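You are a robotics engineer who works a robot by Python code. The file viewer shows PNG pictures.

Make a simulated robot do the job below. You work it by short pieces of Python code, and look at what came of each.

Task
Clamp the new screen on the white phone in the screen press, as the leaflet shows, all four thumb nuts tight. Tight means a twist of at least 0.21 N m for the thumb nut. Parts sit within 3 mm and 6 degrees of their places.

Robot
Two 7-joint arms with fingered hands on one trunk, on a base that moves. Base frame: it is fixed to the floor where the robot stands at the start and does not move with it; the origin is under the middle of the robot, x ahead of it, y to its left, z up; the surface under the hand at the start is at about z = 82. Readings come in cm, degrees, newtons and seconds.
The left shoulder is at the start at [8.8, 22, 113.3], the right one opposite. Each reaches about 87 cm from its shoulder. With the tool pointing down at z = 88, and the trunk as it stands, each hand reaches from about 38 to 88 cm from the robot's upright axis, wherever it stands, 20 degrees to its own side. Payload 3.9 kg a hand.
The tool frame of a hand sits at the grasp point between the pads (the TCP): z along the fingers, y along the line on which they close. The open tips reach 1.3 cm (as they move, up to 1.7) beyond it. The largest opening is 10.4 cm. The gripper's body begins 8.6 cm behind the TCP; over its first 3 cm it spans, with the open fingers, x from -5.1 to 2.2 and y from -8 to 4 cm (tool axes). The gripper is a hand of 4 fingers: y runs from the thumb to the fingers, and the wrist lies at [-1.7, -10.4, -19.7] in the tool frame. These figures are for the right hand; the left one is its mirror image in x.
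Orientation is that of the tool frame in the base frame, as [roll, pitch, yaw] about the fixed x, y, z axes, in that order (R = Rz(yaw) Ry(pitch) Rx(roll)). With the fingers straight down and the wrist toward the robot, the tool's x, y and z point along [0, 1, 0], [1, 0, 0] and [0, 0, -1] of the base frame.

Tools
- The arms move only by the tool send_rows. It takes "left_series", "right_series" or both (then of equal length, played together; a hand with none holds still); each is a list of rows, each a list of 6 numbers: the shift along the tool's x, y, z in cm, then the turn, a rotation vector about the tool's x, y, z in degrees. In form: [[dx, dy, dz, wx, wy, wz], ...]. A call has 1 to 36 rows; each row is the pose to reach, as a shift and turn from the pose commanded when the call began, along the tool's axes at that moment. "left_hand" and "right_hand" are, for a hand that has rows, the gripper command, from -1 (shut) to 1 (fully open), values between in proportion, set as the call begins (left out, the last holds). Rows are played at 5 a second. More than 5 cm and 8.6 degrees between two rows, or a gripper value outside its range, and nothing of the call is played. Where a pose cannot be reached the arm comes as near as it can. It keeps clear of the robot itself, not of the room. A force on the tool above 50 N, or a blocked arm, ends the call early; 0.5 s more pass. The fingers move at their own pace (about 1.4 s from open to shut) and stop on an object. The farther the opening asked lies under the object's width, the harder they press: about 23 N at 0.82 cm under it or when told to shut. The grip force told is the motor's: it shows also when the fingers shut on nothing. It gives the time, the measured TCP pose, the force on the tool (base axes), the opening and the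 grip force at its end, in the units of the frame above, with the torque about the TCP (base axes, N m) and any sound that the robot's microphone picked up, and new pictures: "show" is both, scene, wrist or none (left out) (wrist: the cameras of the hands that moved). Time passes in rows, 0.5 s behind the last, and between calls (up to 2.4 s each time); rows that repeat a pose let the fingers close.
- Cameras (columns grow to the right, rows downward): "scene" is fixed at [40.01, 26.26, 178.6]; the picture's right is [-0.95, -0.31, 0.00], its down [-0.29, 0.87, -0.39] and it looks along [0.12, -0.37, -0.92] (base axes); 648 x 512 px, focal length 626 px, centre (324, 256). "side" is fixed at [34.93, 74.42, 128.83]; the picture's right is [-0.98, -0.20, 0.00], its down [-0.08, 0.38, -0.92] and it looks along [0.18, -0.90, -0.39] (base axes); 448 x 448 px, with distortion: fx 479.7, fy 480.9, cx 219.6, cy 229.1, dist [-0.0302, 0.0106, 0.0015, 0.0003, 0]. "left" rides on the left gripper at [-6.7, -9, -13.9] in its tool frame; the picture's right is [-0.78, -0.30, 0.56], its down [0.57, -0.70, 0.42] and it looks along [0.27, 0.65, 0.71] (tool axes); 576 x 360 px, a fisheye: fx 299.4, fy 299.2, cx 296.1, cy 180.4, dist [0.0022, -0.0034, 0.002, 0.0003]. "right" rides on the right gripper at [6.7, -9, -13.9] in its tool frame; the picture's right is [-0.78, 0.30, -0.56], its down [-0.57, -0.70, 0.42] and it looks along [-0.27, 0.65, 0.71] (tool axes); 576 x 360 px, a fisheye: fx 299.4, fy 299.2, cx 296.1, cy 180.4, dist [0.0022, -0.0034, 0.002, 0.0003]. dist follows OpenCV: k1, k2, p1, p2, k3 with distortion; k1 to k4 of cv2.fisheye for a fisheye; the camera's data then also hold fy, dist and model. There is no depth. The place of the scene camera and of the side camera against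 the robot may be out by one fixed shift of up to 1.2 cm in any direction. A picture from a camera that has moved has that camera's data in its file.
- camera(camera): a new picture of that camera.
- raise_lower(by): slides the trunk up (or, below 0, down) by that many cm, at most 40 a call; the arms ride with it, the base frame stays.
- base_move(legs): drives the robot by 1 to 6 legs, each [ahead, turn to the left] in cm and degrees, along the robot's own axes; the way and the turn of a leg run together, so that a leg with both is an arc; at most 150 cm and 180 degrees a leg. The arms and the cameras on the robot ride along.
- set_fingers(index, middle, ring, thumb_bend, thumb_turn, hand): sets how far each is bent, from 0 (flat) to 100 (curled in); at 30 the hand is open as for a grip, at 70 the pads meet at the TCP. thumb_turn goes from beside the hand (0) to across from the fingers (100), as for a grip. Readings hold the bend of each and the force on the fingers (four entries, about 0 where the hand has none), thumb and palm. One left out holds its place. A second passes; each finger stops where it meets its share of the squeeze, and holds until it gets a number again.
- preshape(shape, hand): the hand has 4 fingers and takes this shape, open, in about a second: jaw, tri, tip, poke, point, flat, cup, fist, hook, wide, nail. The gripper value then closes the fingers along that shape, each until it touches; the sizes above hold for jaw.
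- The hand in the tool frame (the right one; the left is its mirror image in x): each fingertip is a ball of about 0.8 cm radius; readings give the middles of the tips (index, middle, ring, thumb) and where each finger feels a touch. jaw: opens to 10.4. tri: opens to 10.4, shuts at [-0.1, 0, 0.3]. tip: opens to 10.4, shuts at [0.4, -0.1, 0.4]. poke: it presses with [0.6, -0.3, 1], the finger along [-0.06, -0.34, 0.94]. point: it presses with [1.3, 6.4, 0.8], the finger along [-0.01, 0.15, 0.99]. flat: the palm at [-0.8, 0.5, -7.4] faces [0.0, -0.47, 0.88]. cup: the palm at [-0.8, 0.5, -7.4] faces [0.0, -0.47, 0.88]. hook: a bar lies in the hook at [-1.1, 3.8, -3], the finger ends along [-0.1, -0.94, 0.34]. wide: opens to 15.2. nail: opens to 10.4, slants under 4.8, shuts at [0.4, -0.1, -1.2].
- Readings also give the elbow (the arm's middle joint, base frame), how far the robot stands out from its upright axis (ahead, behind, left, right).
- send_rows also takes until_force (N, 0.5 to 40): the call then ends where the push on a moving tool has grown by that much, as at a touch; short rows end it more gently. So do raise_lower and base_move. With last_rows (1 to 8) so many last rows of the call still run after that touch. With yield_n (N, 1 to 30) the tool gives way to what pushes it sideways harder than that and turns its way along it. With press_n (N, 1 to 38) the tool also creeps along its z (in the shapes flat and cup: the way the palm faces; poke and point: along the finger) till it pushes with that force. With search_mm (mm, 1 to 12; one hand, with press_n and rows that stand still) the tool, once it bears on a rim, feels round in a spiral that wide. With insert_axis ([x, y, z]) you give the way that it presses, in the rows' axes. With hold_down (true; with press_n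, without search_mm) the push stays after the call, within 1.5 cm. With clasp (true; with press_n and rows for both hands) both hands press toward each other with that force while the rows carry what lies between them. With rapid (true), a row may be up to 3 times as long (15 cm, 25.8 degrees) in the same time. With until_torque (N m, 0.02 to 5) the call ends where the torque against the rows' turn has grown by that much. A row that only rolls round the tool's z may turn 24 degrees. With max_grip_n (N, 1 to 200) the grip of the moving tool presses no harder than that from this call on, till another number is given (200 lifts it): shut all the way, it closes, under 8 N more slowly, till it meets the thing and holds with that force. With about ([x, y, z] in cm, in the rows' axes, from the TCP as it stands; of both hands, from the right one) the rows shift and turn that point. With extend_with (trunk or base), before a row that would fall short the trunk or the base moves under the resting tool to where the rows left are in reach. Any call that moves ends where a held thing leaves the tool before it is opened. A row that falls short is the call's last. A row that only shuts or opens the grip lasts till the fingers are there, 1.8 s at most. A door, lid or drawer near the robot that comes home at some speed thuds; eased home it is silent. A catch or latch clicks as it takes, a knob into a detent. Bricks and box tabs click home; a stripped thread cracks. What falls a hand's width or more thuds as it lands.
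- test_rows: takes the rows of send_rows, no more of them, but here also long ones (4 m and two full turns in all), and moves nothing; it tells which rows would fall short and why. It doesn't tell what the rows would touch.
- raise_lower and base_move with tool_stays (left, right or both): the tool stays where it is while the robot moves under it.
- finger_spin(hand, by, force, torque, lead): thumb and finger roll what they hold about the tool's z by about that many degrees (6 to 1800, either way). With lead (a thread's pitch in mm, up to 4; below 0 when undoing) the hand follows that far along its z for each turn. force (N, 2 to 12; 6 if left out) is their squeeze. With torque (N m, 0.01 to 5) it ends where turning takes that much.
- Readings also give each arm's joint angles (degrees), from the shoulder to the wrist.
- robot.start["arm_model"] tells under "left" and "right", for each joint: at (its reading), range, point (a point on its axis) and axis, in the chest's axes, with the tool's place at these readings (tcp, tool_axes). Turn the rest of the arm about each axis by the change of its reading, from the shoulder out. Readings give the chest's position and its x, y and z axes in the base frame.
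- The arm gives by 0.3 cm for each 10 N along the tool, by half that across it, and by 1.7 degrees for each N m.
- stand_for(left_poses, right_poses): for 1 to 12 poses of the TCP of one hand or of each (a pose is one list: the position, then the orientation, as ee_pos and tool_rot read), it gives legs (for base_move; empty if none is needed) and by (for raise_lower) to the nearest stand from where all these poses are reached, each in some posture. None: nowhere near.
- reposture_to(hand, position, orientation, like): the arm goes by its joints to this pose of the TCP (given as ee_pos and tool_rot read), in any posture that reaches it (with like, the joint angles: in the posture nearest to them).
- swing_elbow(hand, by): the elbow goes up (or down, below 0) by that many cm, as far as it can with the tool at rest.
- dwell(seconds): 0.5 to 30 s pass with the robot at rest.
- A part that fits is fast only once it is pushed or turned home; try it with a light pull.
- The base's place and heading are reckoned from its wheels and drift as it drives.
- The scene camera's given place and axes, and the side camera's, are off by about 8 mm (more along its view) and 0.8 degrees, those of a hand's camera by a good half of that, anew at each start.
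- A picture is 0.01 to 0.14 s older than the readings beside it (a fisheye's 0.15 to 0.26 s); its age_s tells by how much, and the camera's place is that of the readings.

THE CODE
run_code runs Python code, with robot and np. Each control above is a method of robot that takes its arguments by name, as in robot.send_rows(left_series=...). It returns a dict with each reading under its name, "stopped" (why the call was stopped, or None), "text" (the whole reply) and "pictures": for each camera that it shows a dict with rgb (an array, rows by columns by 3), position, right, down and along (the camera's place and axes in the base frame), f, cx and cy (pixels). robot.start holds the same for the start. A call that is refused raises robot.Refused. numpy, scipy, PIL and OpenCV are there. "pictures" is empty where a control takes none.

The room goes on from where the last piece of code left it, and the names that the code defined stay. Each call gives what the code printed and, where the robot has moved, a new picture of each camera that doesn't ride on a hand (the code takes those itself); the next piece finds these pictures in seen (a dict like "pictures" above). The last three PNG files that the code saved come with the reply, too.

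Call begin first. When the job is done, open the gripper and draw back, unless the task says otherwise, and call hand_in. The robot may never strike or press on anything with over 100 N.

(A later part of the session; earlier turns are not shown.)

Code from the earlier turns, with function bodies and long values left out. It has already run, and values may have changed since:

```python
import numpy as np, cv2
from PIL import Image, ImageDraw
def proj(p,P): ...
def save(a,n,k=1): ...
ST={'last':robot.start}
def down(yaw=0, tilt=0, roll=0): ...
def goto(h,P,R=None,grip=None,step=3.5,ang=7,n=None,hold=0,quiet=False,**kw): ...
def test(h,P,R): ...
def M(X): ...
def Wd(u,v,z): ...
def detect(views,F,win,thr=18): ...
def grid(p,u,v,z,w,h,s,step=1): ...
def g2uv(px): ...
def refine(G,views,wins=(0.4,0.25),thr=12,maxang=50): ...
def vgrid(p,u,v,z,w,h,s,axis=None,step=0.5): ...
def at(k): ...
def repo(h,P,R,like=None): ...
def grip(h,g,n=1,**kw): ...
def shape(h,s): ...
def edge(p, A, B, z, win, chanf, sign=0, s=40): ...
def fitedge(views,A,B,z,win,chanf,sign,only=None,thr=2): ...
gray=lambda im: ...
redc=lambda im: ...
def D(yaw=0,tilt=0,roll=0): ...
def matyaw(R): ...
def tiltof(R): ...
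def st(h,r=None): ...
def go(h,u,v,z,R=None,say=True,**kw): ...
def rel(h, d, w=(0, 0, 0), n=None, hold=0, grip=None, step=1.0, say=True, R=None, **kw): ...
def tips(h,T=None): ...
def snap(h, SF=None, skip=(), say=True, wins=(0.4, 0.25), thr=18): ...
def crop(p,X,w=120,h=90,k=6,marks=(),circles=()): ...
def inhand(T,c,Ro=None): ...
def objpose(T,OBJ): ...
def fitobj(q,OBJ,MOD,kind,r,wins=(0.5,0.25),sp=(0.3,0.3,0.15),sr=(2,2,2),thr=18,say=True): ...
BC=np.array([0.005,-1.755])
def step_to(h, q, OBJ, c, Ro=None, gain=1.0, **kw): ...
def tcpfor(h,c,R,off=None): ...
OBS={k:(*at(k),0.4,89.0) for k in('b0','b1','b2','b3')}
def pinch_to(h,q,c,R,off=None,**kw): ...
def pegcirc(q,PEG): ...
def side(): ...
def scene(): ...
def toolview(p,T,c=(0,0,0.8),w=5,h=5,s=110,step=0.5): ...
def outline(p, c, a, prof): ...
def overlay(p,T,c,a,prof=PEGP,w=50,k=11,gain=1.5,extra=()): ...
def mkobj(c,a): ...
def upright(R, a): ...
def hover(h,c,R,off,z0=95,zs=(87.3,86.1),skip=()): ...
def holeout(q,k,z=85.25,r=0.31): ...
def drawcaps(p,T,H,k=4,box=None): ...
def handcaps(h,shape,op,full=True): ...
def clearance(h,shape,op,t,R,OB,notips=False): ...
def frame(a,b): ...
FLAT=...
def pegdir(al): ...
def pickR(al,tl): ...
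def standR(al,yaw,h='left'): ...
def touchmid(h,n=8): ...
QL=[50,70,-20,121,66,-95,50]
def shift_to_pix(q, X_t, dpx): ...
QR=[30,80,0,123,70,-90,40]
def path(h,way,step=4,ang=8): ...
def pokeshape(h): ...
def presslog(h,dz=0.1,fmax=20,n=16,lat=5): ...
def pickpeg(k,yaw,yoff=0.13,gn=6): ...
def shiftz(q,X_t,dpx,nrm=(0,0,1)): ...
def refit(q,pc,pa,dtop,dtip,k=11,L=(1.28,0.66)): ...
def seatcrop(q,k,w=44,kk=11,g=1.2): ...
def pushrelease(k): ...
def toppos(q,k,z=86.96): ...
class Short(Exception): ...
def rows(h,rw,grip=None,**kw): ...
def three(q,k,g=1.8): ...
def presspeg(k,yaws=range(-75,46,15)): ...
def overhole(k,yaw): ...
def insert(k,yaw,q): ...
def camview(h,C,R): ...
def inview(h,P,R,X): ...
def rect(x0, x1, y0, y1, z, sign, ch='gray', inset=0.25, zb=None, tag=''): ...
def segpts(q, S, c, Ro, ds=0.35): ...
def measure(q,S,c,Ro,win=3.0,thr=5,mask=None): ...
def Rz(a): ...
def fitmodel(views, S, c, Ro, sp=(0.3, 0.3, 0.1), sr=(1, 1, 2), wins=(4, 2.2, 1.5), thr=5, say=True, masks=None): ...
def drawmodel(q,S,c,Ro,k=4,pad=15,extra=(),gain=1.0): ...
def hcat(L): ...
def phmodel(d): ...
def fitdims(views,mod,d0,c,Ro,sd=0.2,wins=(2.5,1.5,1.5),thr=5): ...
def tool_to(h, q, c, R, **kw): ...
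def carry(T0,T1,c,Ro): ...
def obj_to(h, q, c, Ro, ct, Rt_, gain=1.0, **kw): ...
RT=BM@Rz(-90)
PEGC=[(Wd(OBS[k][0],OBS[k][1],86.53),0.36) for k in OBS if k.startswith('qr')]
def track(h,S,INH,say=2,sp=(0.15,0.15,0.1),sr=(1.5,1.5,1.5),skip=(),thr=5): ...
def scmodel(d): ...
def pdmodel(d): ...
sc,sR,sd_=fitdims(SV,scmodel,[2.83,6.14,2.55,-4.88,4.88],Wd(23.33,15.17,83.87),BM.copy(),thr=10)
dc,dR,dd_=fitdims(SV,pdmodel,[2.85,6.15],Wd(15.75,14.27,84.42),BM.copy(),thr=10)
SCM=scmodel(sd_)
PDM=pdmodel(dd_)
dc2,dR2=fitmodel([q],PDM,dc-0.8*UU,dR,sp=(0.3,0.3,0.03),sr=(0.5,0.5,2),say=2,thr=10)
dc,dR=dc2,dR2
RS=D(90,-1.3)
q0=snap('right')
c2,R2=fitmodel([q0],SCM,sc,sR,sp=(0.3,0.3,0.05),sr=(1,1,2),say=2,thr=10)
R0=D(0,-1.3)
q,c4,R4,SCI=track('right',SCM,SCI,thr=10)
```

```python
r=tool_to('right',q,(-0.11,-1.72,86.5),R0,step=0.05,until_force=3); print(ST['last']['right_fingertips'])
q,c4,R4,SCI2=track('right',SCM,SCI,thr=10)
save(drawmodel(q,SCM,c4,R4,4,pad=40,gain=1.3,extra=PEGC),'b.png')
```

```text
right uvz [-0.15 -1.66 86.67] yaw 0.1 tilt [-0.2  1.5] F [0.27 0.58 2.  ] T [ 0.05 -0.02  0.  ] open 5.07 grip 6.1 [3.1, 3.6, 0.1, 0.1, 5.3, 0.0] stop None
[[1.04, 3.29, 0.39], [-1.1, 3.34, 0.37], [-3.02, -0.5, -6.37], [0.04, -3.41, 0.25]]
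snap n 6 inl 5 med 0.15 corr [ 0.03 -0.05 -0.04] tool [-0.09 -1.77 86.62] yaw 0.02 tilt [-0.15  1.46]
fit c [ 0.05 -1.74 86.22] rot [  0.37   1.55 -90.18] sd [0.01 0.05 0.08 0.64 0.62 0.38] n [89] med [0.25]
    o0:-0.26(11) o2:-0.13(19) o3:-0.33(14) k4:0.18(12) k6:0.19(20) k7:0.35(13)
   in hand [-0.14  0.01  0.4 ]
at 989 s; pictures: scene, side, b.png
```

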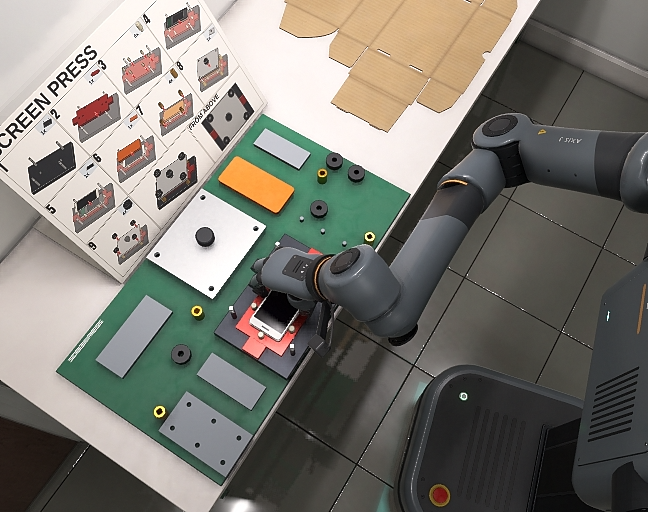

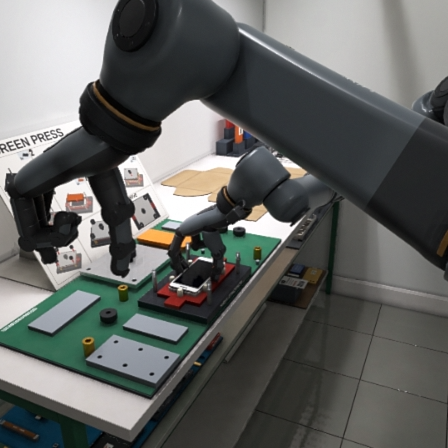

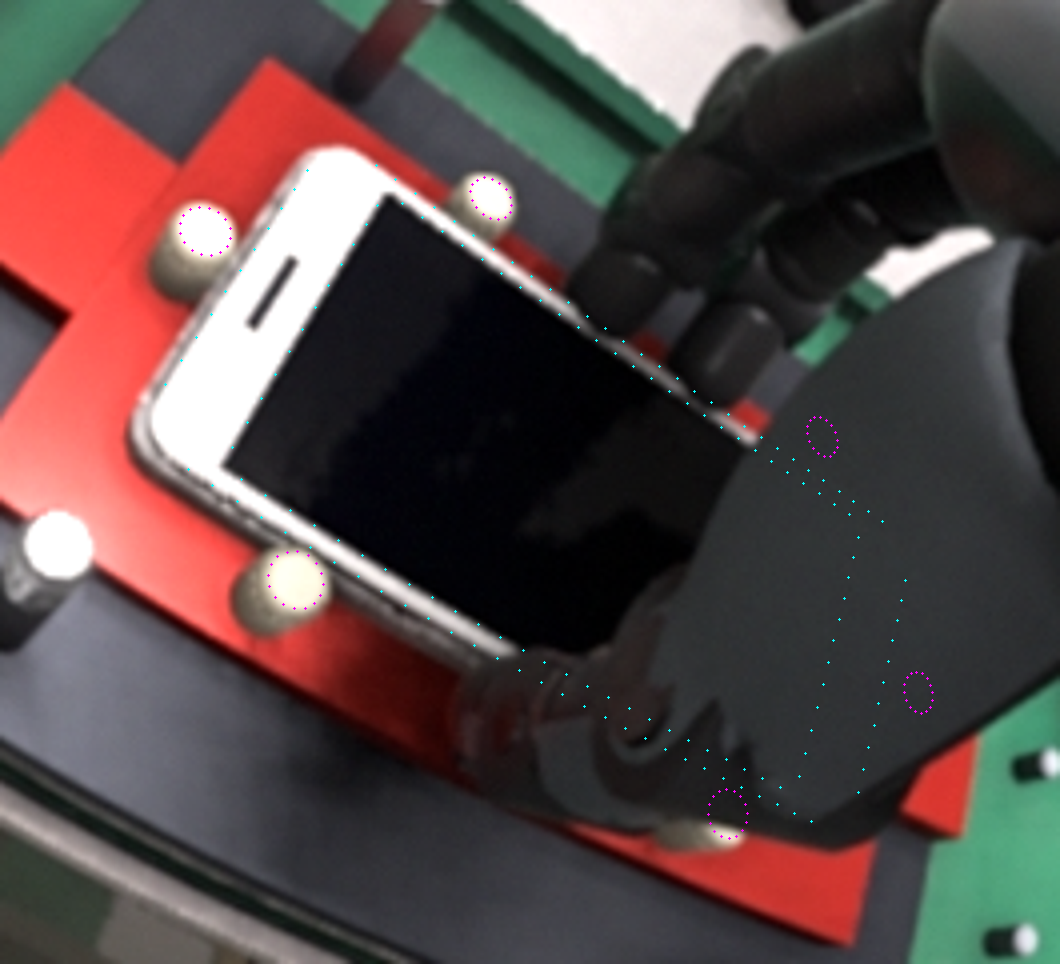

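```python
r=grip('right',0.3,4); st('right')
rel('right',(0,0,2.5),step=0.5)
go('right',4,0,92,D(0),step=1.5); qa=snap('right')
go('right',2,1,92,D(40),step=1.5); qb=snap('right')
c5,R5=fitmodel([qa,qb],SCM,Wd(*BC,86.25),RT,sp=(0.2,0.2,0.2),sr=(2,2,2),say=2,thr=10)
save(drawmodel(qa,SCM,c5,R5,4,pad=30,gain=1.0,extra=PEGC),'a.png'); save(crop(qb,Wd(*BC,86.2),240,170,5),'b.png')
```

```text
right uvz [-0.15 -1.77 86.54] yaw 0.1 tilt [-0.1  1.4] F [0.07 0.13 1.01] T [-0.03  0.    0.04] open 6.68 grip 0.1 [0.0, 0.1, 0.1, 0.0, 0.1, 0.1] stop None
right uvz [-0.15 -1.73 89.11] yaw 0.1 tilt [-0.1  1.4] F [-0.53  0.49 -0.1 ] T [-0.    0.01  0.01] open 6.68 grip 0.0 [0.0, 0.1, 0.1, 0.0, 0.1, 0.0] stop None
right uvz [ 4.09  0.01 91.99] yaw 0.1 tilt [ 0.1 -0.1] F [-0.1  -0.02 -0.6 ] T [-0.02  0.04 -0.03] open 6.68 grip 0.1 [0.0, 0.0, 0.0, 0.0, 0.0, 0.1] stop None
snap n 7 inl 7 med 0.11 corr [ 0.02 -0.   -0.05] tool [ 4.11  0.03 91.88] yaw 0.01 tilt [ 0.13 -0.11]
right uvz [ 1.98  1.05 92.06] yaw 40.1 tilt [ 0.21 -0.09] F [ 0.12 -0.07  0.1 ] T [ 0.02  0.03 -0.06] open 6.68 grip 0.0 [0.1, 0.0, 0.0, 0.1, 0.0, 0.0] stop None
snap n 9 inl 9 med 0.11 corr [-0.04 -0.02 -0.01] tool [ 1.99  0.98 91.96] yaw 39.85 tilt [ 0.17 -0.11]
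fit c [ 0.01 -1.78 86.12] rot [ -0.11  -0.68 -90.09] sd [0.01 0.01 0.03 0.37 0.46 0.18] n [153, 146] med [0.33, 0.26]
    o0:-0.94(11) o1:0.54(6) o2:0.29(30) o3:-0.35(30) k4:0.01(12) k5:-0.06(12) k6:-0.19(26) k7:0.69(26)
    o0:0.47(8) o1:0.62(6) o2:0.17(28) o3:-0.20(30) k4:0.18(12) k5:-0.10(10) k6:-0.28(26) k7:0.68(26)
at 996 s; pictures: scene, side, a.png, b.png
```

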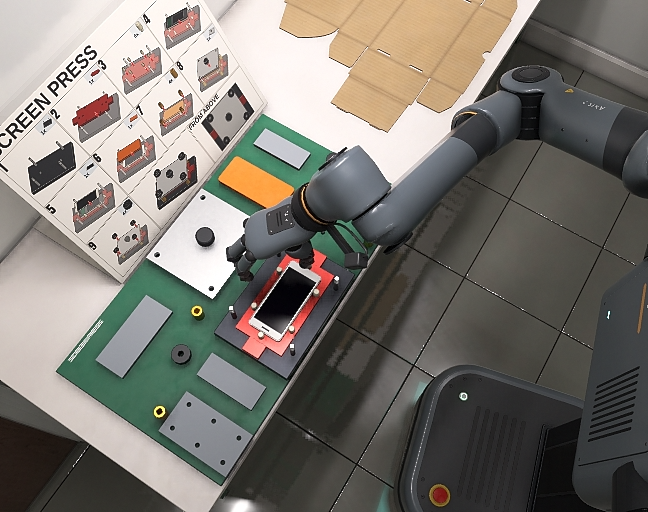

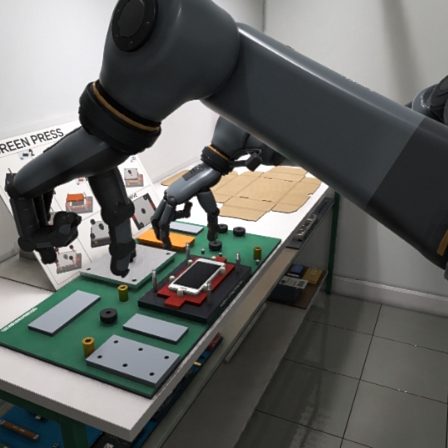

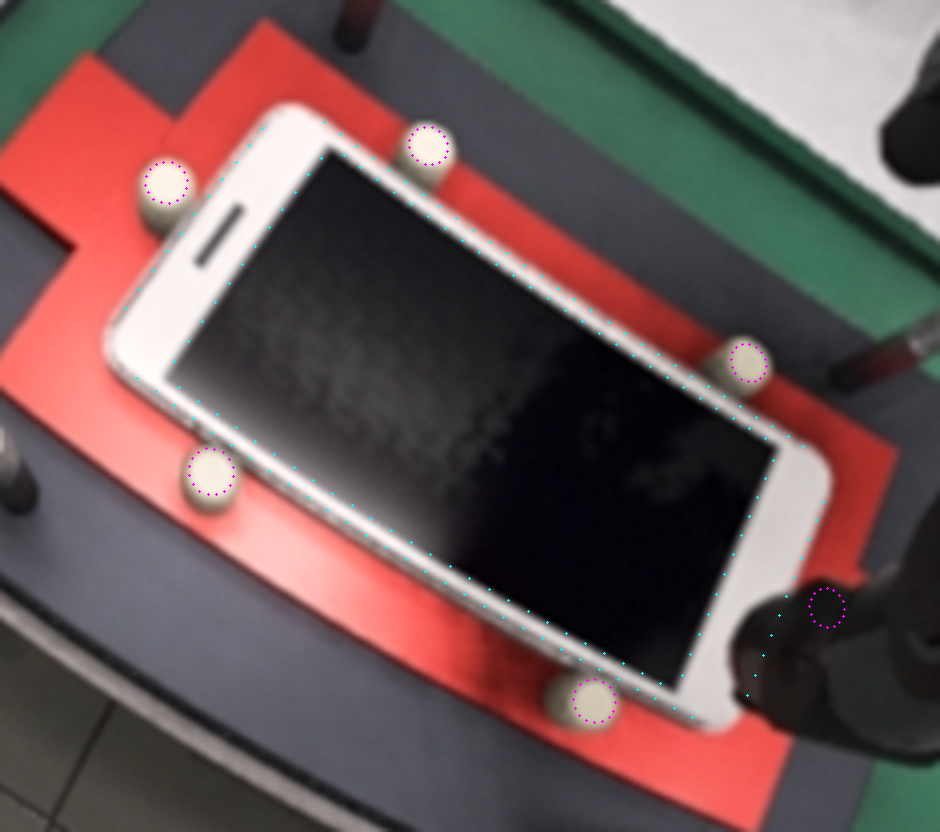

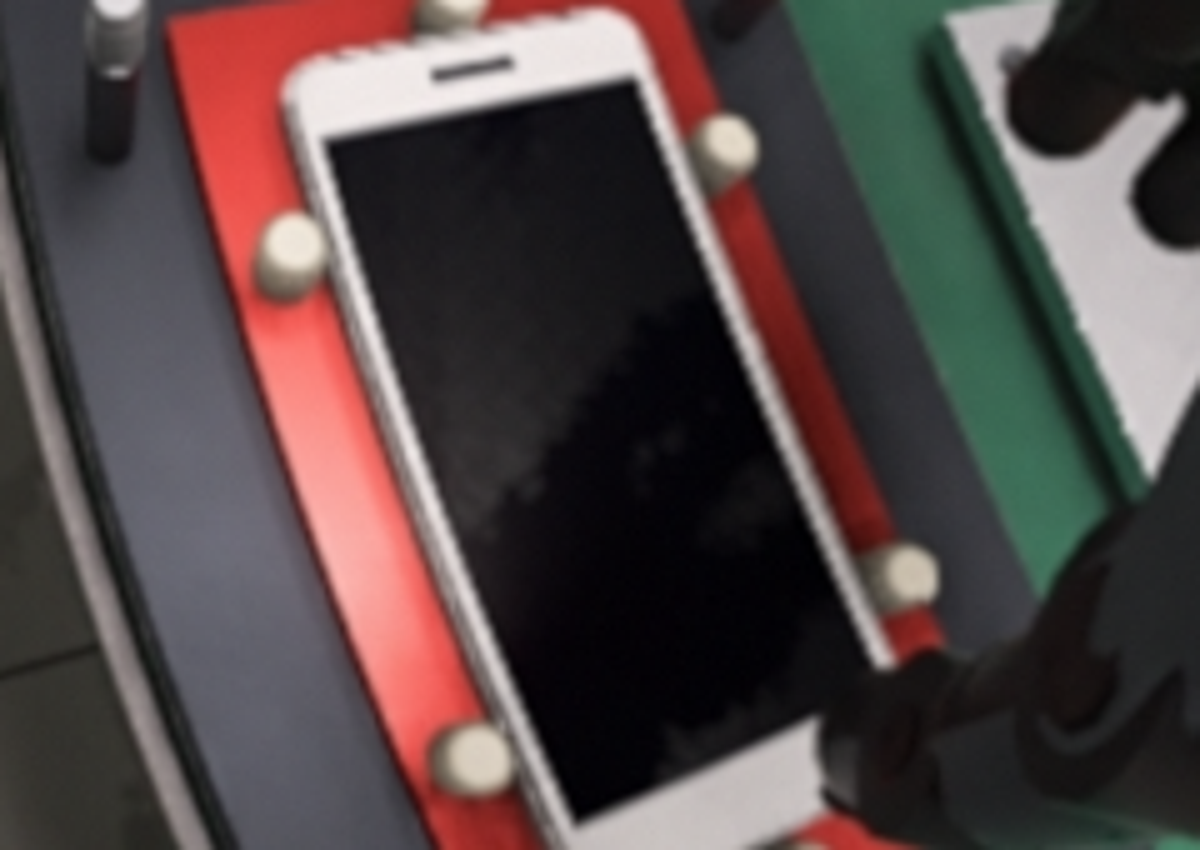

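```python
OBS['phone']=(-6.2,6.2,-4.65,1.15,86.15); FLAT['screen']=(21.4,25.4,10.2,20.2,83.65)
RS=D(90,-1.2)
print(test('right',Wd(15.05,14.21,91),RS)[:40])
go('right',15.05,14.21,91.5,RS,grip=0.2)
go('right',15.05,14.21,86.3,RS,step=1.5)
q=snap('right'); print(tips('right',q['T']),ST['last']['right_opening'])
dc,dR=fitmodel([q],PDM,dc,dR,sp=(0.3,0.3,0.03),sr=(0.2,0.2,1),say=2,thr=10)
m=M(dc); r=tool_to('right',q,(m[0]-0.04,m[1],84.52),RS,step=0.12,until_force=2.5)
if not r['stopped']:
    grip('right',-1,6,max_grip_n=7); st('right'); print(ST['last']['right_fingertips'])
    q0=snap('right'); print(tips('right',q0['T']))
    c2,R2=fitmodel([q0],PDM,dc,dR,sp=(0.3,0.3,0.03),sr=(0.3,0.3,2),say=2,thr=10)
    PDI=(q0['T'][1].T@(c2-q0['T'][0]),q0['T'][1].T@R2); print(PDI[0])
    rel('right',(0,0,1.5),step=0.3,hold=2)
    q,c4,R4,_=track('right',PDM,PDI,thr=10)
    save(drawmodel(q,PDM,c4,R4,4,pad=40,gain=1.3),'b.png')
```

```text
every row is in reach
right fingertips a
right uvz [14.96 14.06 91.23] yaw 90.2 tilt [-1.6  -0.41] F [-0.73 -0.38  0.8 ] T [ 0.    0.03 -0.01] open 6.2 grip 0.0 [0.0, 0.1, 0.0, 0.0, 0.0, 0.0] stop None
right uvz [15.19 14.29 86.2 ] yaw 89.7 tilt [-0.9  0.5] F [0.29 0.07 0.2 ] T [-0.02  0.01 -0.01] open 6.2 grip 0.0 [0.1, 0.0, 0.0, 0.0, 0.0, 0.1] stop None
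snap n 6 inl 6 med 0.22 corr [-0.06 -0.04  0.1 ] tool [15.21 14.25 86.35] yaw 89.64 tilt [-0.92  0.5 ]
[[11.3  13.24 86.04]
 [11.33 15.44 86.03]
 [16.02 17.19 91.78]
 [19.22 14.31 85.98]] 6.2
fit c [15.05 14.21 84.42] rot [ 0.05 -0.19  0.12] sd [0.02 0.01 0.03 0.19 0.18 0.26] n [49] med [0.07]
    o0:-0.02(11) o2:-0.07(24) o3:-0.08(14)
right uvz [14.96 14.26 84.49] yaw 90.1 tilt [-1.1 -0.2] F [-0.26  0.24 -1.5 ] T [-0.02 -0.05  0.  ] open 6.2 grip 0.0 [0.1, 0.1, 0.0, 0.1, 0.0, 0.1] stop None
right uvz [14.95 14.27 84.51] yaw 90.1 tilt [-1.1 -0.2] F [ 0.1  -0.08  0.19] T [ 0.02 -0.01  0.02] open 5.17 grip 6.4 [3.2, 3.1, 0.0, 0.0, 6.4, 0.0] stop None
[[1.08, 3.38, 0.39], [-1.08, 3.35, 0.39], [-3.06, -0.64, -6.21], [0.0, -3.61, 0.32]]
snap n 5 inl 5 med 0.11 corr [-0.01 -0.07  0.05] tool [14.97 14.13 84.52] yaw 90.07 tilt [-1.1 -0.2]
[[11.58 13.05 84.2 ]
 [11.61 15.21 84.19]
 [15.6  17.17 90.83]
 [18.57 14.14 84.13]]
fit c [15.08 14.22 84.4 ] rot [ 0.06 -0.4   0.11] sd [0.02 0.01 0.03 0.28 0.24 0.33] n [46] med [0.08]
    o0:-0.00(11) o2:-0.09(21) o3:-0.08(14)
[-0.09 -0.11  0.11]
right uvz [15.07 14.25 86.1 ] yaw 90.0 tilt [-1.1 -0.2] F [-0.21 -0.32 -0.82] T [-0.04 -0.02 -0.02] open 5.18 grip 6.4 [3.1, 3.0, 0.1, 0.0, 6.3, 0.0] stop None
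snap n 6 inl 4 med 0.28 corr [-0.04 -0.06  0.02] tool [15.01 14.16 86.04] yaw 90.08 tilt [-1.09 -0.21]
fit c [15.11 14.24 85.91] rot [ 0.12 -0.88  0.33] sd [0.05 0.01 0.09 0.75 0.66 0.45] n [45] med [0.05]
    o0:0.02(11) o2:0.02(20) o3:0.02(14)
   in hand [-0.08 -0.1   0.13]
at 1007 s; pictures: scene, side, b.png
```

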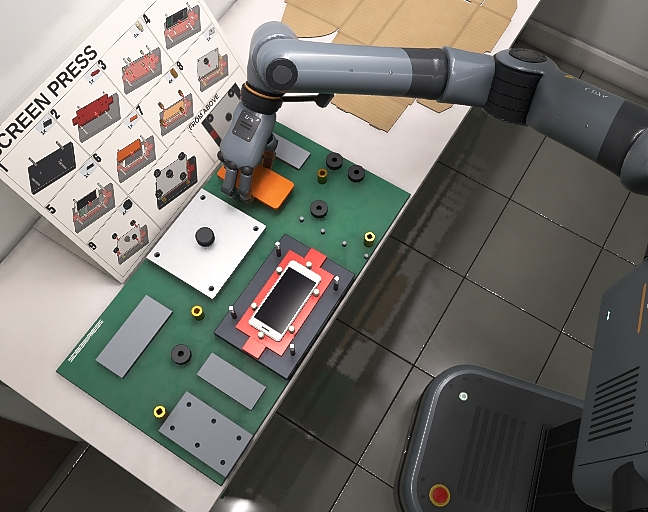

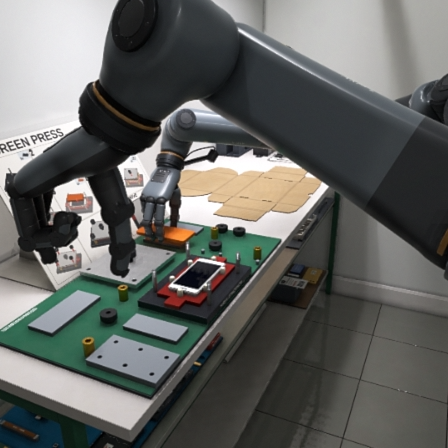

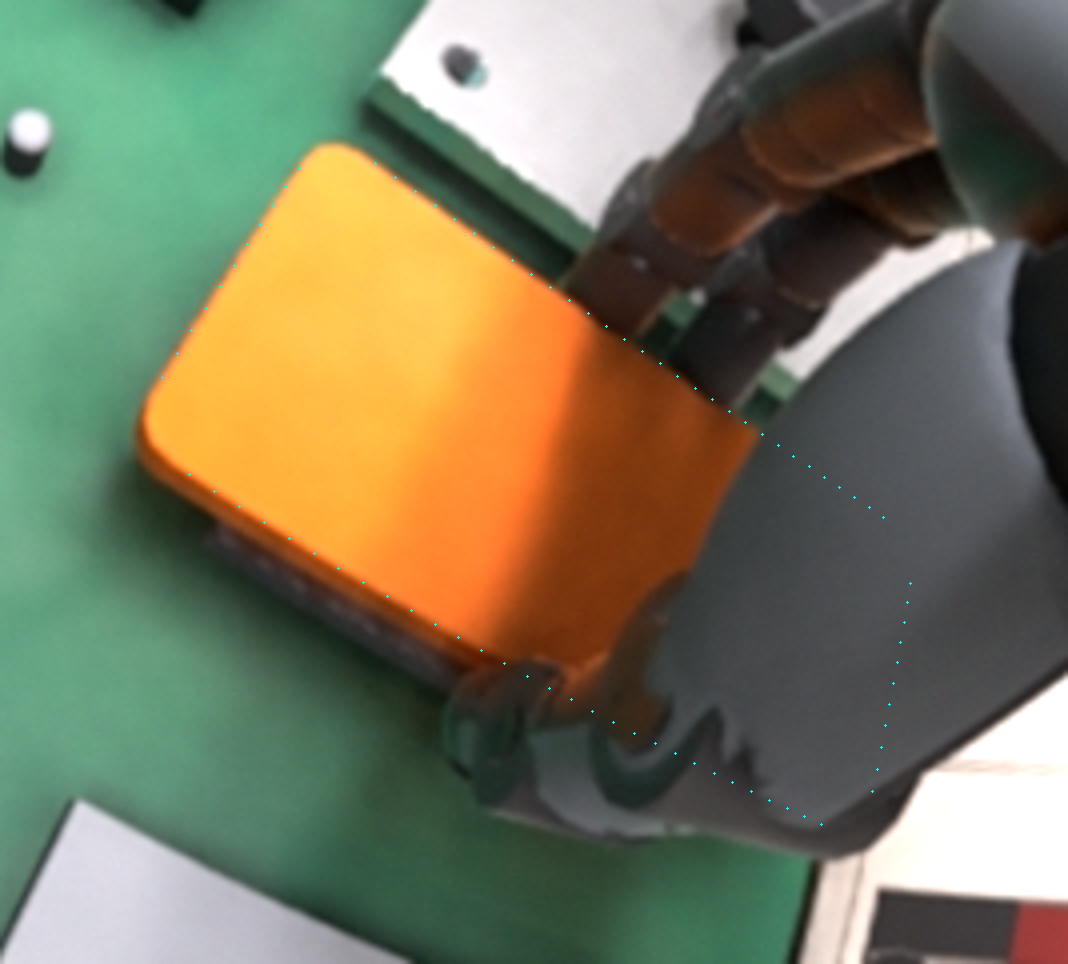

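```python
go('right',15,14,91.6,RS,step=1.5)
R0=D(0,-1.2)
go('right',-0.08,-1.65,91.6,R0,step=2.5,ang=6)
PDG=rect(-dd_[0],dd_[0],-dd_[1],dd_[1],0,0,'gb',0.9,tag='o')
q=snap('right')
tool_to('right',q,(-0.08,-1.65,87.75),R0,step=0.8)
q,c4,R4,_=track('right',PDG,PDI,thr=6,sp=(0.1,0.1,0.04),sr=(0.5,0.5,1))
save(drawmodel(q,PDG,c4,R4,4,pad=40,gain=1.1,extra=PEGC),'b.png')
```

```text
right uvz [14.93 14.15 91.51] yaw 90.1 tilt [-1.1 -0.2] F [ 0.21 -0.46  0.3 ] T [-0.01  0.04 -0.01] open 5.18 grip 7.0 [3.2, 3.0, 0.0, 0.0, 6.4, 0.0] stop None
right uvz [-0.23 -1.85 91.76] yaw -0.3 tilt [-0.59  1.8 ] F [ 0.32  0.8  -0.4 ] T [ 0.03 -0.01  0.04] open 5.18 grip 7.0 [3.2, 3.1, 0.1, 0.1, 6.3, 0.0] stop None
snap n 7 inl 7 med 0.07 corr [-0.02  0.02 -0.04] tool [-0.19 -1.83 91.64] yaw -0.26 tilt [-0.51  1.63]
right uvz [-0.13 -1.64 87.61] yaw -0.1 tilt [0.5 1. ] F [ 0.14 -0.58 -1.  ] T [-0.02  0.01 -0.02] open 5.18 grip 7.2 [3.2, 3.0, 0.1, 0.1, 6.2, 0.0] stop None
snap n 6 inl 5 med 0.15 corr [0.03 0.01 0.03] tool [-0.06 -1.58 87.66] yaw -0.13 tilt [0.44 0.94]
fit c [ 0.06 -1.7  87.52] rot [  0.9   -1.04 -90.09] sd [0.01 0.03 0.04 0.34 0.43 0.35] n [46] med [0.14]
    o0:-0.01(11) o2:-0.17(21) o3:-0.12(14)
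   in hand [-0.11 -0.13  0.14]
at 1014 s; pictures: scene, side, b.png
```

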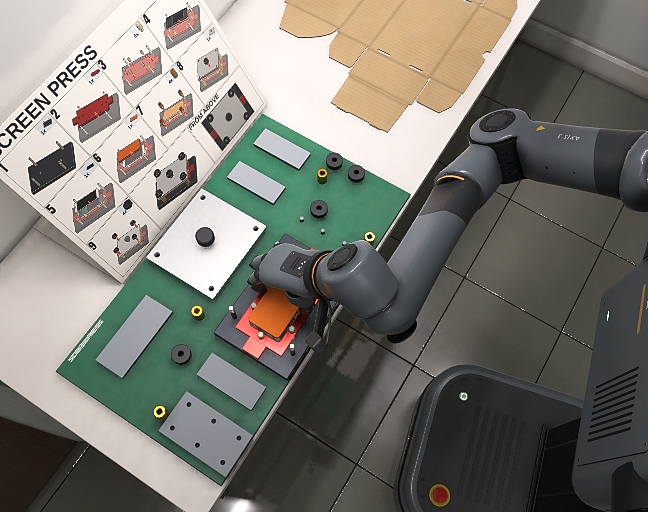

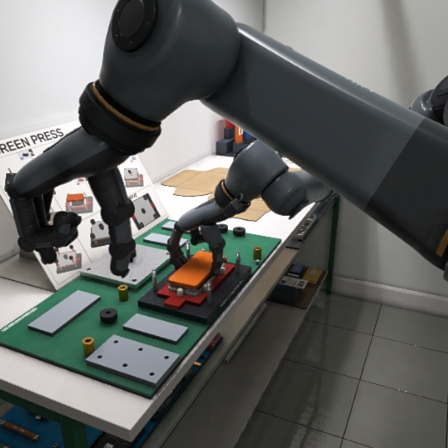

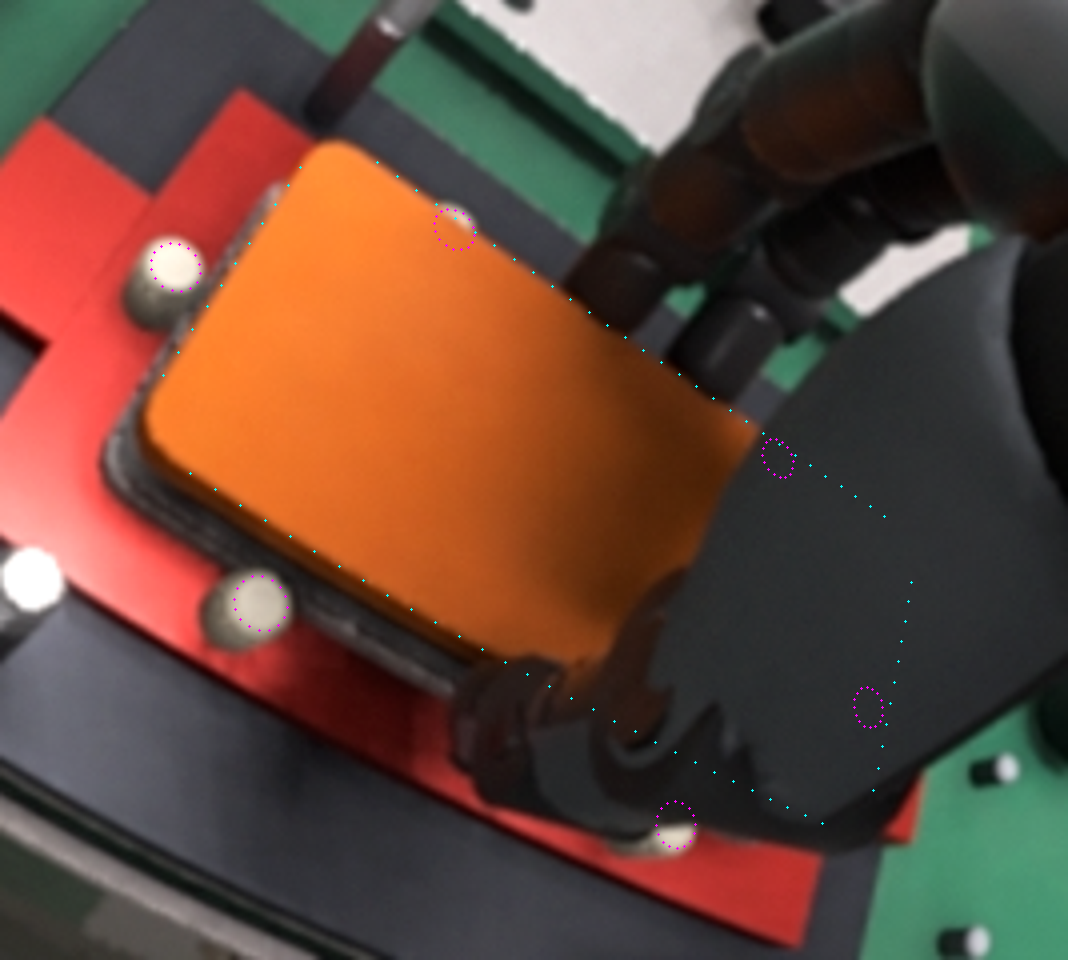

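```python
tool_to('right',q,(-0.08,-1.65,87.55),R0,step=0.1)
q=snap('right')
r=tool_to('right',q,(-0.08,-1.65,86.85),R0,step=0.05,until_force=3)
q,c4,R4,_=track('right',PDG,PDI,thr=6,sp=(0.1,0.1,0.04),sr=(0.5,0.5,1))
save(drawmodel(q,PDG,c4,R4,4,pad=40,gain=1.1,extra=PEGC),'b.png')
```

```text
right uvz [-0.16 -1.57 87.6 ] yaw 0.4 tilt [0.19 1.4 ] F [0.44 0.31 0.4 ] T [ 0.01  0.   -0.02] open 5.22 grip 6.8 [3.5, 2.7, 0.0, 0.0, 6.2, 0.1] stop None
snap n 6 inl 6 med 0.18 corr [ 0.01 -0.02  0.02] tool [-0.05 -1.65 87.65] yaw 0.40 tilt [0.16 1.36]
right uvz [ 0.   -1.63 87.05] yaw -0.1 tilt [-0.3  1.1] F [0.2  0.46 0.8 ] T [-0.01 -0.03  0.04] open 5.25 grip 7.2 [3.5, 3.4, 0.1, 0.1, 6.7, 0.0] stop stopped in row 17 (right hand): the force on the tool changed by as much as was asked; the commanded pose now lies on the row's line, as far along as the tool got
snap n 6 inl 5 med 0.09 corr [-0.06 -0.06 -0.02] tool [-0.04 -1.68 86.98] yaw -0.13 tilt [-0.28  1.03]
fit c [ 0.06 -1.82 86.86] rot [ -0.13  -0.45 -90.38] sd [0.01 0.03 0.04 0.34 0.42 0.34] n [45] med [0.13]
    o0:0.02(11) o2:0.09(21) o3:0.02(13)
   in hand [-0.1  -0.14  0.11]
at 1020 s; pictures: scene, side, b.png
```

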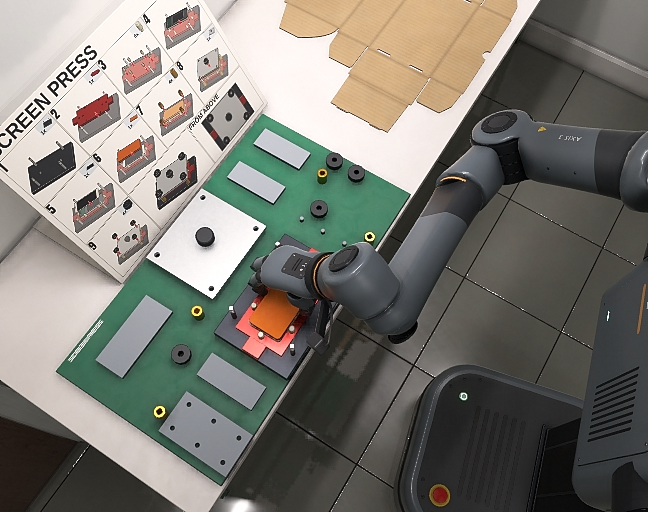

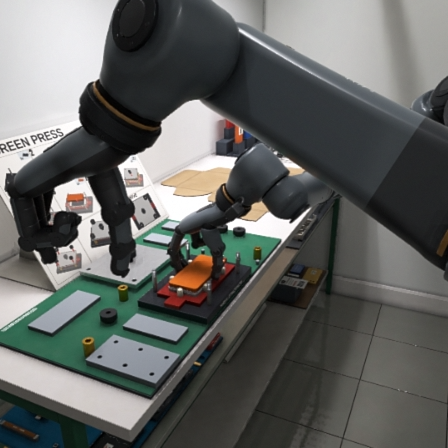

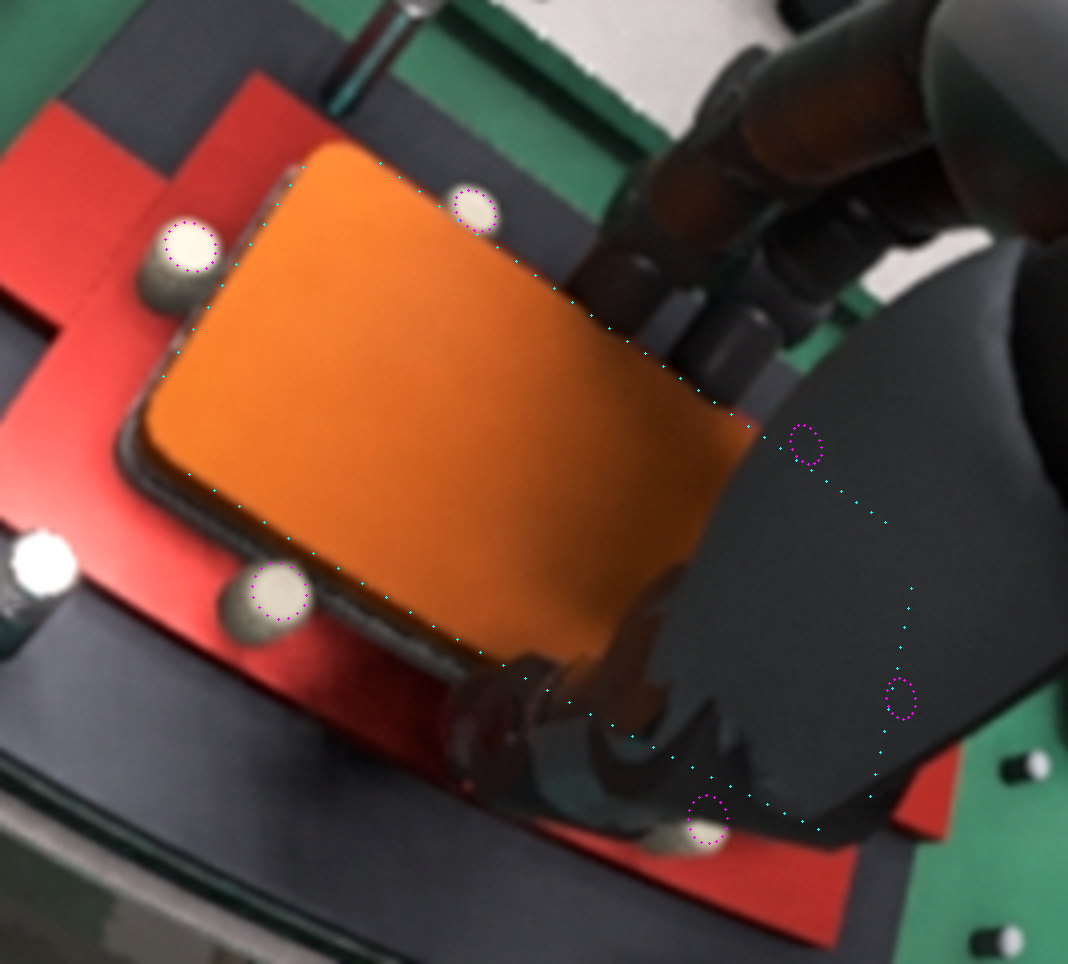

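```python
r=grip('right',0.3,4); st('right')
rel('right',(0,0,2.5),step=0.5)
go('right',4,0,92.5,D(0),step=1.5); qa=snap('right')
go('right',2,2,93,D(45),step=1.5); qb=snap('right')
c5,R5=fitmodel([qa,qb],PDG,Wd(*BC,86.9),RT,sp=(0.2,0.2,0.2),sr=(2,2,2),say=2,thr=6)
save(drawmodel(qa,PDG,c5,R5,4,pad=30,gain=1.0,extra=PEGC),'a.png'); save(crop(side(),Wd(*BC,86.2),130,90,8),'b.png')
```

```text
right uvz [-0.01 -1.63 87.01] yaw -0.1 tilt [-0.3  1.1] F [0.01 0.25 0.41] T [-0.04  0.03 -0.02] open 6.92 grip 0.1 [0.0, 0.0, 0.0, 0.0, 0.0, 0.0] stop None
right uvz [-0.08 -1.73 89.44] yaw -0.1 tilt [-0.3  1.1] F [0.   0.41 0.3 ] T [-0.03  0.02 -0.01] open 6.92 grip 0.0 [0.1, 0.0, 0.1, 0.0, 0.0, 0.1] stop None
right uvz [ 4.14  0.07 92.52] yaw -0.1 tilt [-0.3  0.1] F [-0.63  0.05 -0.4 ] T [0.01 0.   0.  ] open 6.92 grip 0.0 [0.0, 0.0, 0.1, 0.1, 0.1, 0.0] stop None
snap n 7 inl 6 med 0.17 corr [-0.04 -0.03  0.06] tool [ 4.07  0.03 92.51] yaw -0.13 tilt [-0.21  0.13]
right uvz [ 1.9   1.99 93.03] yaw 45.2 tilt [ 0.5  -0.07] F [ 0.97  0.23 -0.4 ] T [ 0.   -0.01  0.  ] open 6.92 grip 0.0 [0.0, 0.0, 0.0, 0.1, 0.0, 0.1] stop None
snap n 9 inl 8 med 0.14 corr [ 0.02 -0.05 -0.01] tool [ 1.88  1.87 92.99] yaw 44.95 tilt [ 0.36 -0.08]
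fit c [ 0.   -1.82 86.79] rot [  0.14  -0.11 -90.46] sd [0.02 0.01 0.04 0.49 0.54 0.19] n [76, 81] med [0.14, 0.15]
    o0:-0.47(11) o1:0.23(5) o2:0.14(30) o3:-0.08(30)
    o0:0.16(11) o1:-0.23(11) o2:-0.15(29) o3:0.07(30)
at 1027 s; pictures: scene, side, a.png, b.png
```

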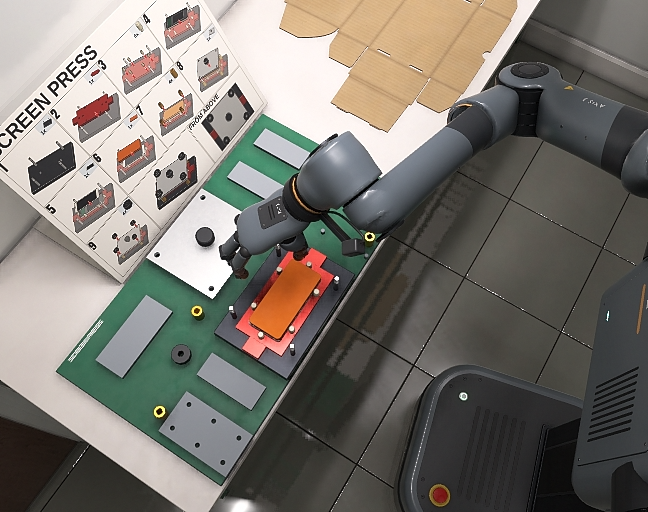

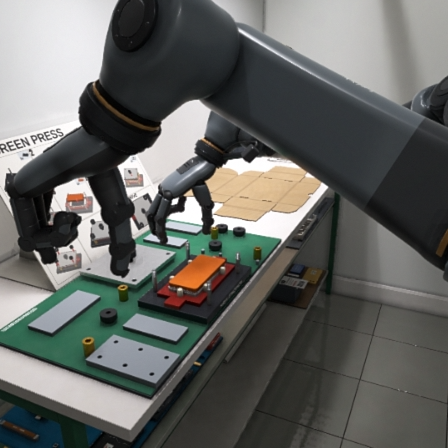

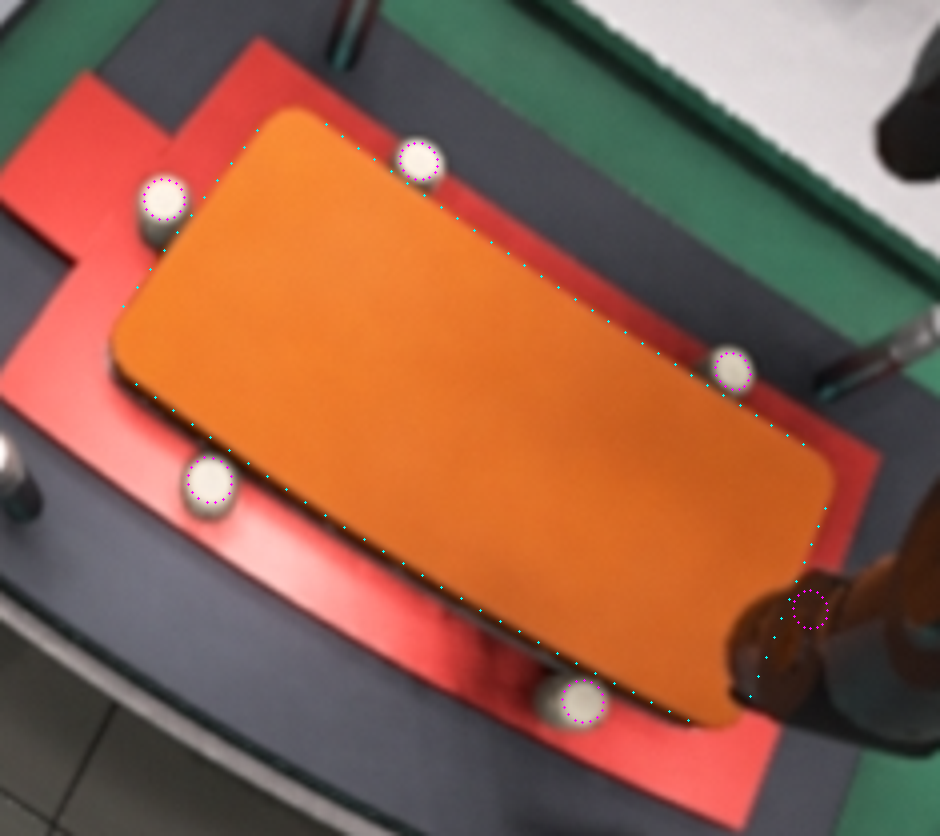

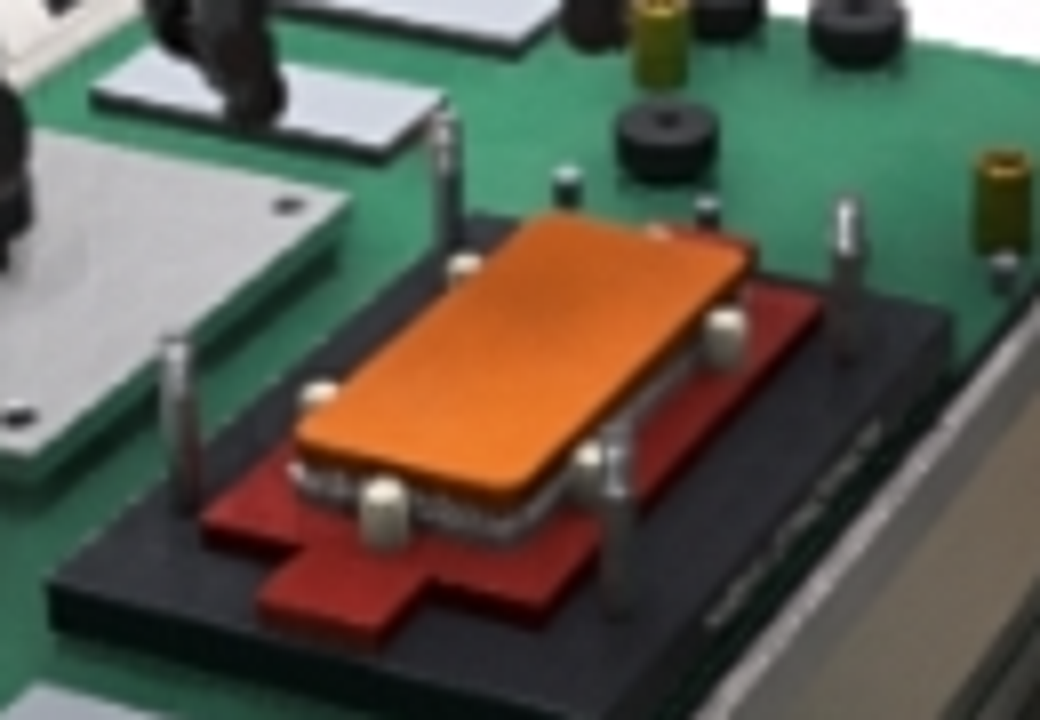

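```python
OBS['phone']=(-6.2,6.2,-4.65,1.15,86.9); FLAT['pad']=(13.7,17.8,9.2,19.3,83.65); FLAT['priser']=(-16.7,-12.6,-6.4,3.6,83.65)
rel('right',(4,0,8),step=3)
repo('right',[48,-42,108],down(-10),QR)
repo('left',[58,22,106],down(0),QL)
def obs_wo(*ks): return {k:v for k,v in {**OBS,**FLAT}.items() if k not in ks}
for k,z in [('s0',84.9),('s1',84.9),('s2',84.9),('s3',84.9),('b0',86.7),('b1',86.7),('b2',86.7),('b3',86.7)]:
    out=[]
    for y in range(-90,46,15):
        R=D(y,-3); P=tcpfor('left',(OBS[k][0],OBS[k][1],z),R); c=clearance('left','tip',2.8,P,R,obs_wo(k)); out.append('%d:%.1f'%(y,c[0]))
    print(k,' '.join(out))
for k in ['s0','s2','s3','b1','b3']:
    print(k,[(y,'every row' in test('left',tcpfor('left',(OBS[k][0],OBS[k][1],85 if k[0]=='s' else 87),D(y,-3)),D(y,-3))) for y in(-75,-45,-15,15)])
```

```text
right uvz [  6.12   2.1  100.99] yaw 45.0 tilt [ 0.35 -0.07] F [1.02 0.04 0.3 ] T [-0.02 -0.    0.02] open 6.92 grip 0.1 [0.0, 0.0, 0.1, 0.1, 0.0, 0.0] stop None
right pos [ 47.95 -42.12 108.09] rot [179.7  -0.1  80.2] F [-0.3  0.2  0.2] T [ 0.   -0.03  0.01] open 6.94 grip 0.1 ff [0.0, 0.0, 0.0, 0.0, 0.1, 0.0] stop None
[-4.8, 77.4, 29.2, 127.6, 70.3, -88.2, 37.7] [8.3, -50.77, 109.78]
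left pos [ 57.85  21.91 106.08] rot [-179.8   -0.1   90.2] F [ 0.   0.7 -0.4] T [-0.01  0.03  0.03] open 6.59 grip 0.2 ff [0.0, 0.0, 0.0, 0.1, 0.0, 0.0] stop None
[46.7, 65.9, -27.0, 122.0, 58.0, -91.0, 52.9] [24.86, 45.55, 109.88]
s0 -90:0.6 -75:0.7 -60:0.3 -45:0.1 -30:0.1 -15:0.1 0:0.1 15:0.1 30:0.1 45:0.1
s1 -90:0.1 -75:0.1 -60:0.2 -45:0.4 -30:0.8 -15:1.1 0:0.9 15:0.9 30:0.5 45:0.8
s2 -90:-0.2 -75:-0.3 -60:-0.2 -45:0.2 -30:0.8 -15:1.2 0:1.2 15:1.2 30:1.2 45:0.9
s3 -90:1.2 -75:1.2 -60:1.2 -45:1.2 -30:1.2 -15:1.2 0:1.2 15:1.2 30:1.2 45:1.2
b0 -90:0.3 -75:0.8 -60:0.8 -45:0.6 -30:0.5 -15:0.2 0:-0.4 15:-0.7 30:-0.5 45:-0.2
b1 -90:1.1 -75:0.5 -60:0.0 -45:-0.2 -30:-0.1 -15:-0.5 0:-0.6 15:-0.6 30:-0.0 45:0.5
b2 -90:0.9 -75:0.6 -60:0.1 -45:-0.2 -30:-0.2 -15:-0.5 0:-0.7 15:-0.6 30:-0.0 45:0.6
b3 -90:0.3 -75:0.9 -60:1.0 -45:0.8 -30:0.7 -15:0.3 0:-0.3 15:-0.7 30:-0.6 45:-0.3
s0 [(-75, True), (-45, True), (-15, True), (15, True)]
s2 [(-75, True), (-45, True), (-15, True), (15, True)]
s3 [(-75, True), (-45, True), (-15, True), (15, True)]
b1 [(-75, True), (-45, True), (-15, True), (15, True)]
b3 [(-75, True), (-45, True), (-15, True), (15, True)]
at 1032 s; pictures: scene, side
```

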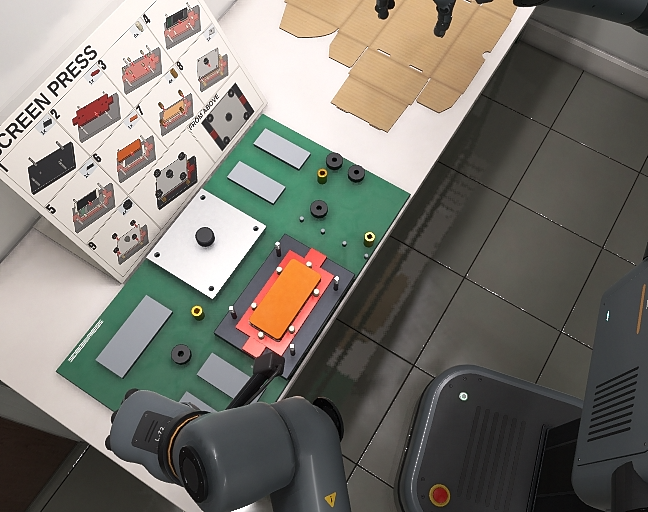

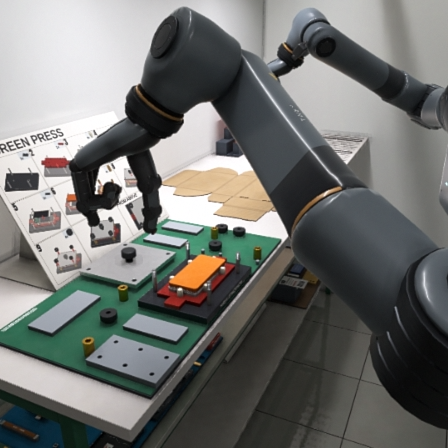

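```python
SPROF=[[(0,0.8),(2.45,0.8)],[(2.45,0.42)]]
def cylpts(q,c,a,r,h0,h1):
    # rims and silhouette lines of a cylinder (c base frame, a axis)
    e=np.cross(a,np.asarray(q['position'])-c); e/=np.linalg.norm(e); f=np.cross(e,a); th=np.linspace(0,2*np.pi,24,endpoint=False)[:,None]
    ring=lambda h,r:c+a*h+r*(np.cos(th)*e+np.sin(th)*f)
    t=np.linspace(h0,h1,8)[:,None]
    return np.vstack([ring(h0,r),ring(h1,r),c+a*t+r*e,c+a*t-r*e])
def showcyl(q,L,X,w=70,k=10,gain=1.4):
    cc=proj(q,X); x0=int(cc[0]-w/2); y0=int(cc[1]-w/2)
    im=Image.fromarray(np.clip(q['rgb']*float(gain),0,255).astype(np.uint8)).crop((x0,y0,x0+w,y0+w)).resize((w*k,w*k),Image.BICUBIC); d=ImageDraw.Draw(im)
    for c,a,r,h0,h1,col in L:
        for x,y in (proj(q,cylpts(q,c,a,r,h0,h1))-[x0,y0]+0.5)*k: d.ellipse([x-1,y-1,x+1,y+1],fill=col)
    return np.array(im)
ZZ=np.array([0,0,1.])
def vclear(h,sh,op,c,R,z0,ob,off=None):
    return min((clearance(h,sh,op,tcpfor(h,(c[0],c[1],z),R,off),R,ob) for z in np.linspace(c[2],z0,8)),key=lambda a:a[0])
k='s1'; R=D(-15,-3); c=(OBS[k][0],OBS[k][1],84.85)
print(vclear('left','tip',2.9,c,R,94,obs_wo(k)),test('left',tcpfor('left',(c[0],c[1],93),R),R)[:30])
goto('left',tcpfor('left',(c[0],c[1],93),R),R,grip=-0.44,quiet=True)
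goto('left',tcpfor('left',(c[0],c[1],87),R),R,step=2,quiet=True)
q=snap('left'); print(ST['last']['left_fingertips'],ST['last']['left_opening'])
pinch_to('left',q,c,R,step=0.3,until_force=2.5)
q=snap('left',skip=(k,)); print(tips('left',q['T']))
B=Wd(c[0],c[1],82.86)
save(showcyl(q,[(B,ZZ,0.8,0,2.47,(0,255,255)),(B,ZZ,0.42,2.47,2.47,(255,0,255))],B+ZZ*1.5,80),'a.png')
```

```text
(1.04, 'base', [0.0, -2.4, -0.0]) every row is in reach
left fin
snap n 7 inl 7 med 0.14 corr [ 0.01 -0.01 -0.04] tool [-9.06  8.91 87.42] yaw -15.12 tilt [0.9  3.11]
[[-0.92, 2.1, 0.43], [1.14, -0.41, -4.46], [2.96, -0.69, -5.47], [0.0, -2.35, 0.32]] 2.7
snap n 6 inl 5 med 0.17 corr [ 0.08 -0.    0.08] tool [-9.1   9.16 85.25] yaw -15.20 tilt [1.17 2.72]
[[ -7.66  10.96  84.94]
 [-10.4    8.85  89.68]
 [-12.25   9.01  90.66]
 [ -9.71   6.91  84.81]]
at 1038 s; pictures: scene, side, a.png
```

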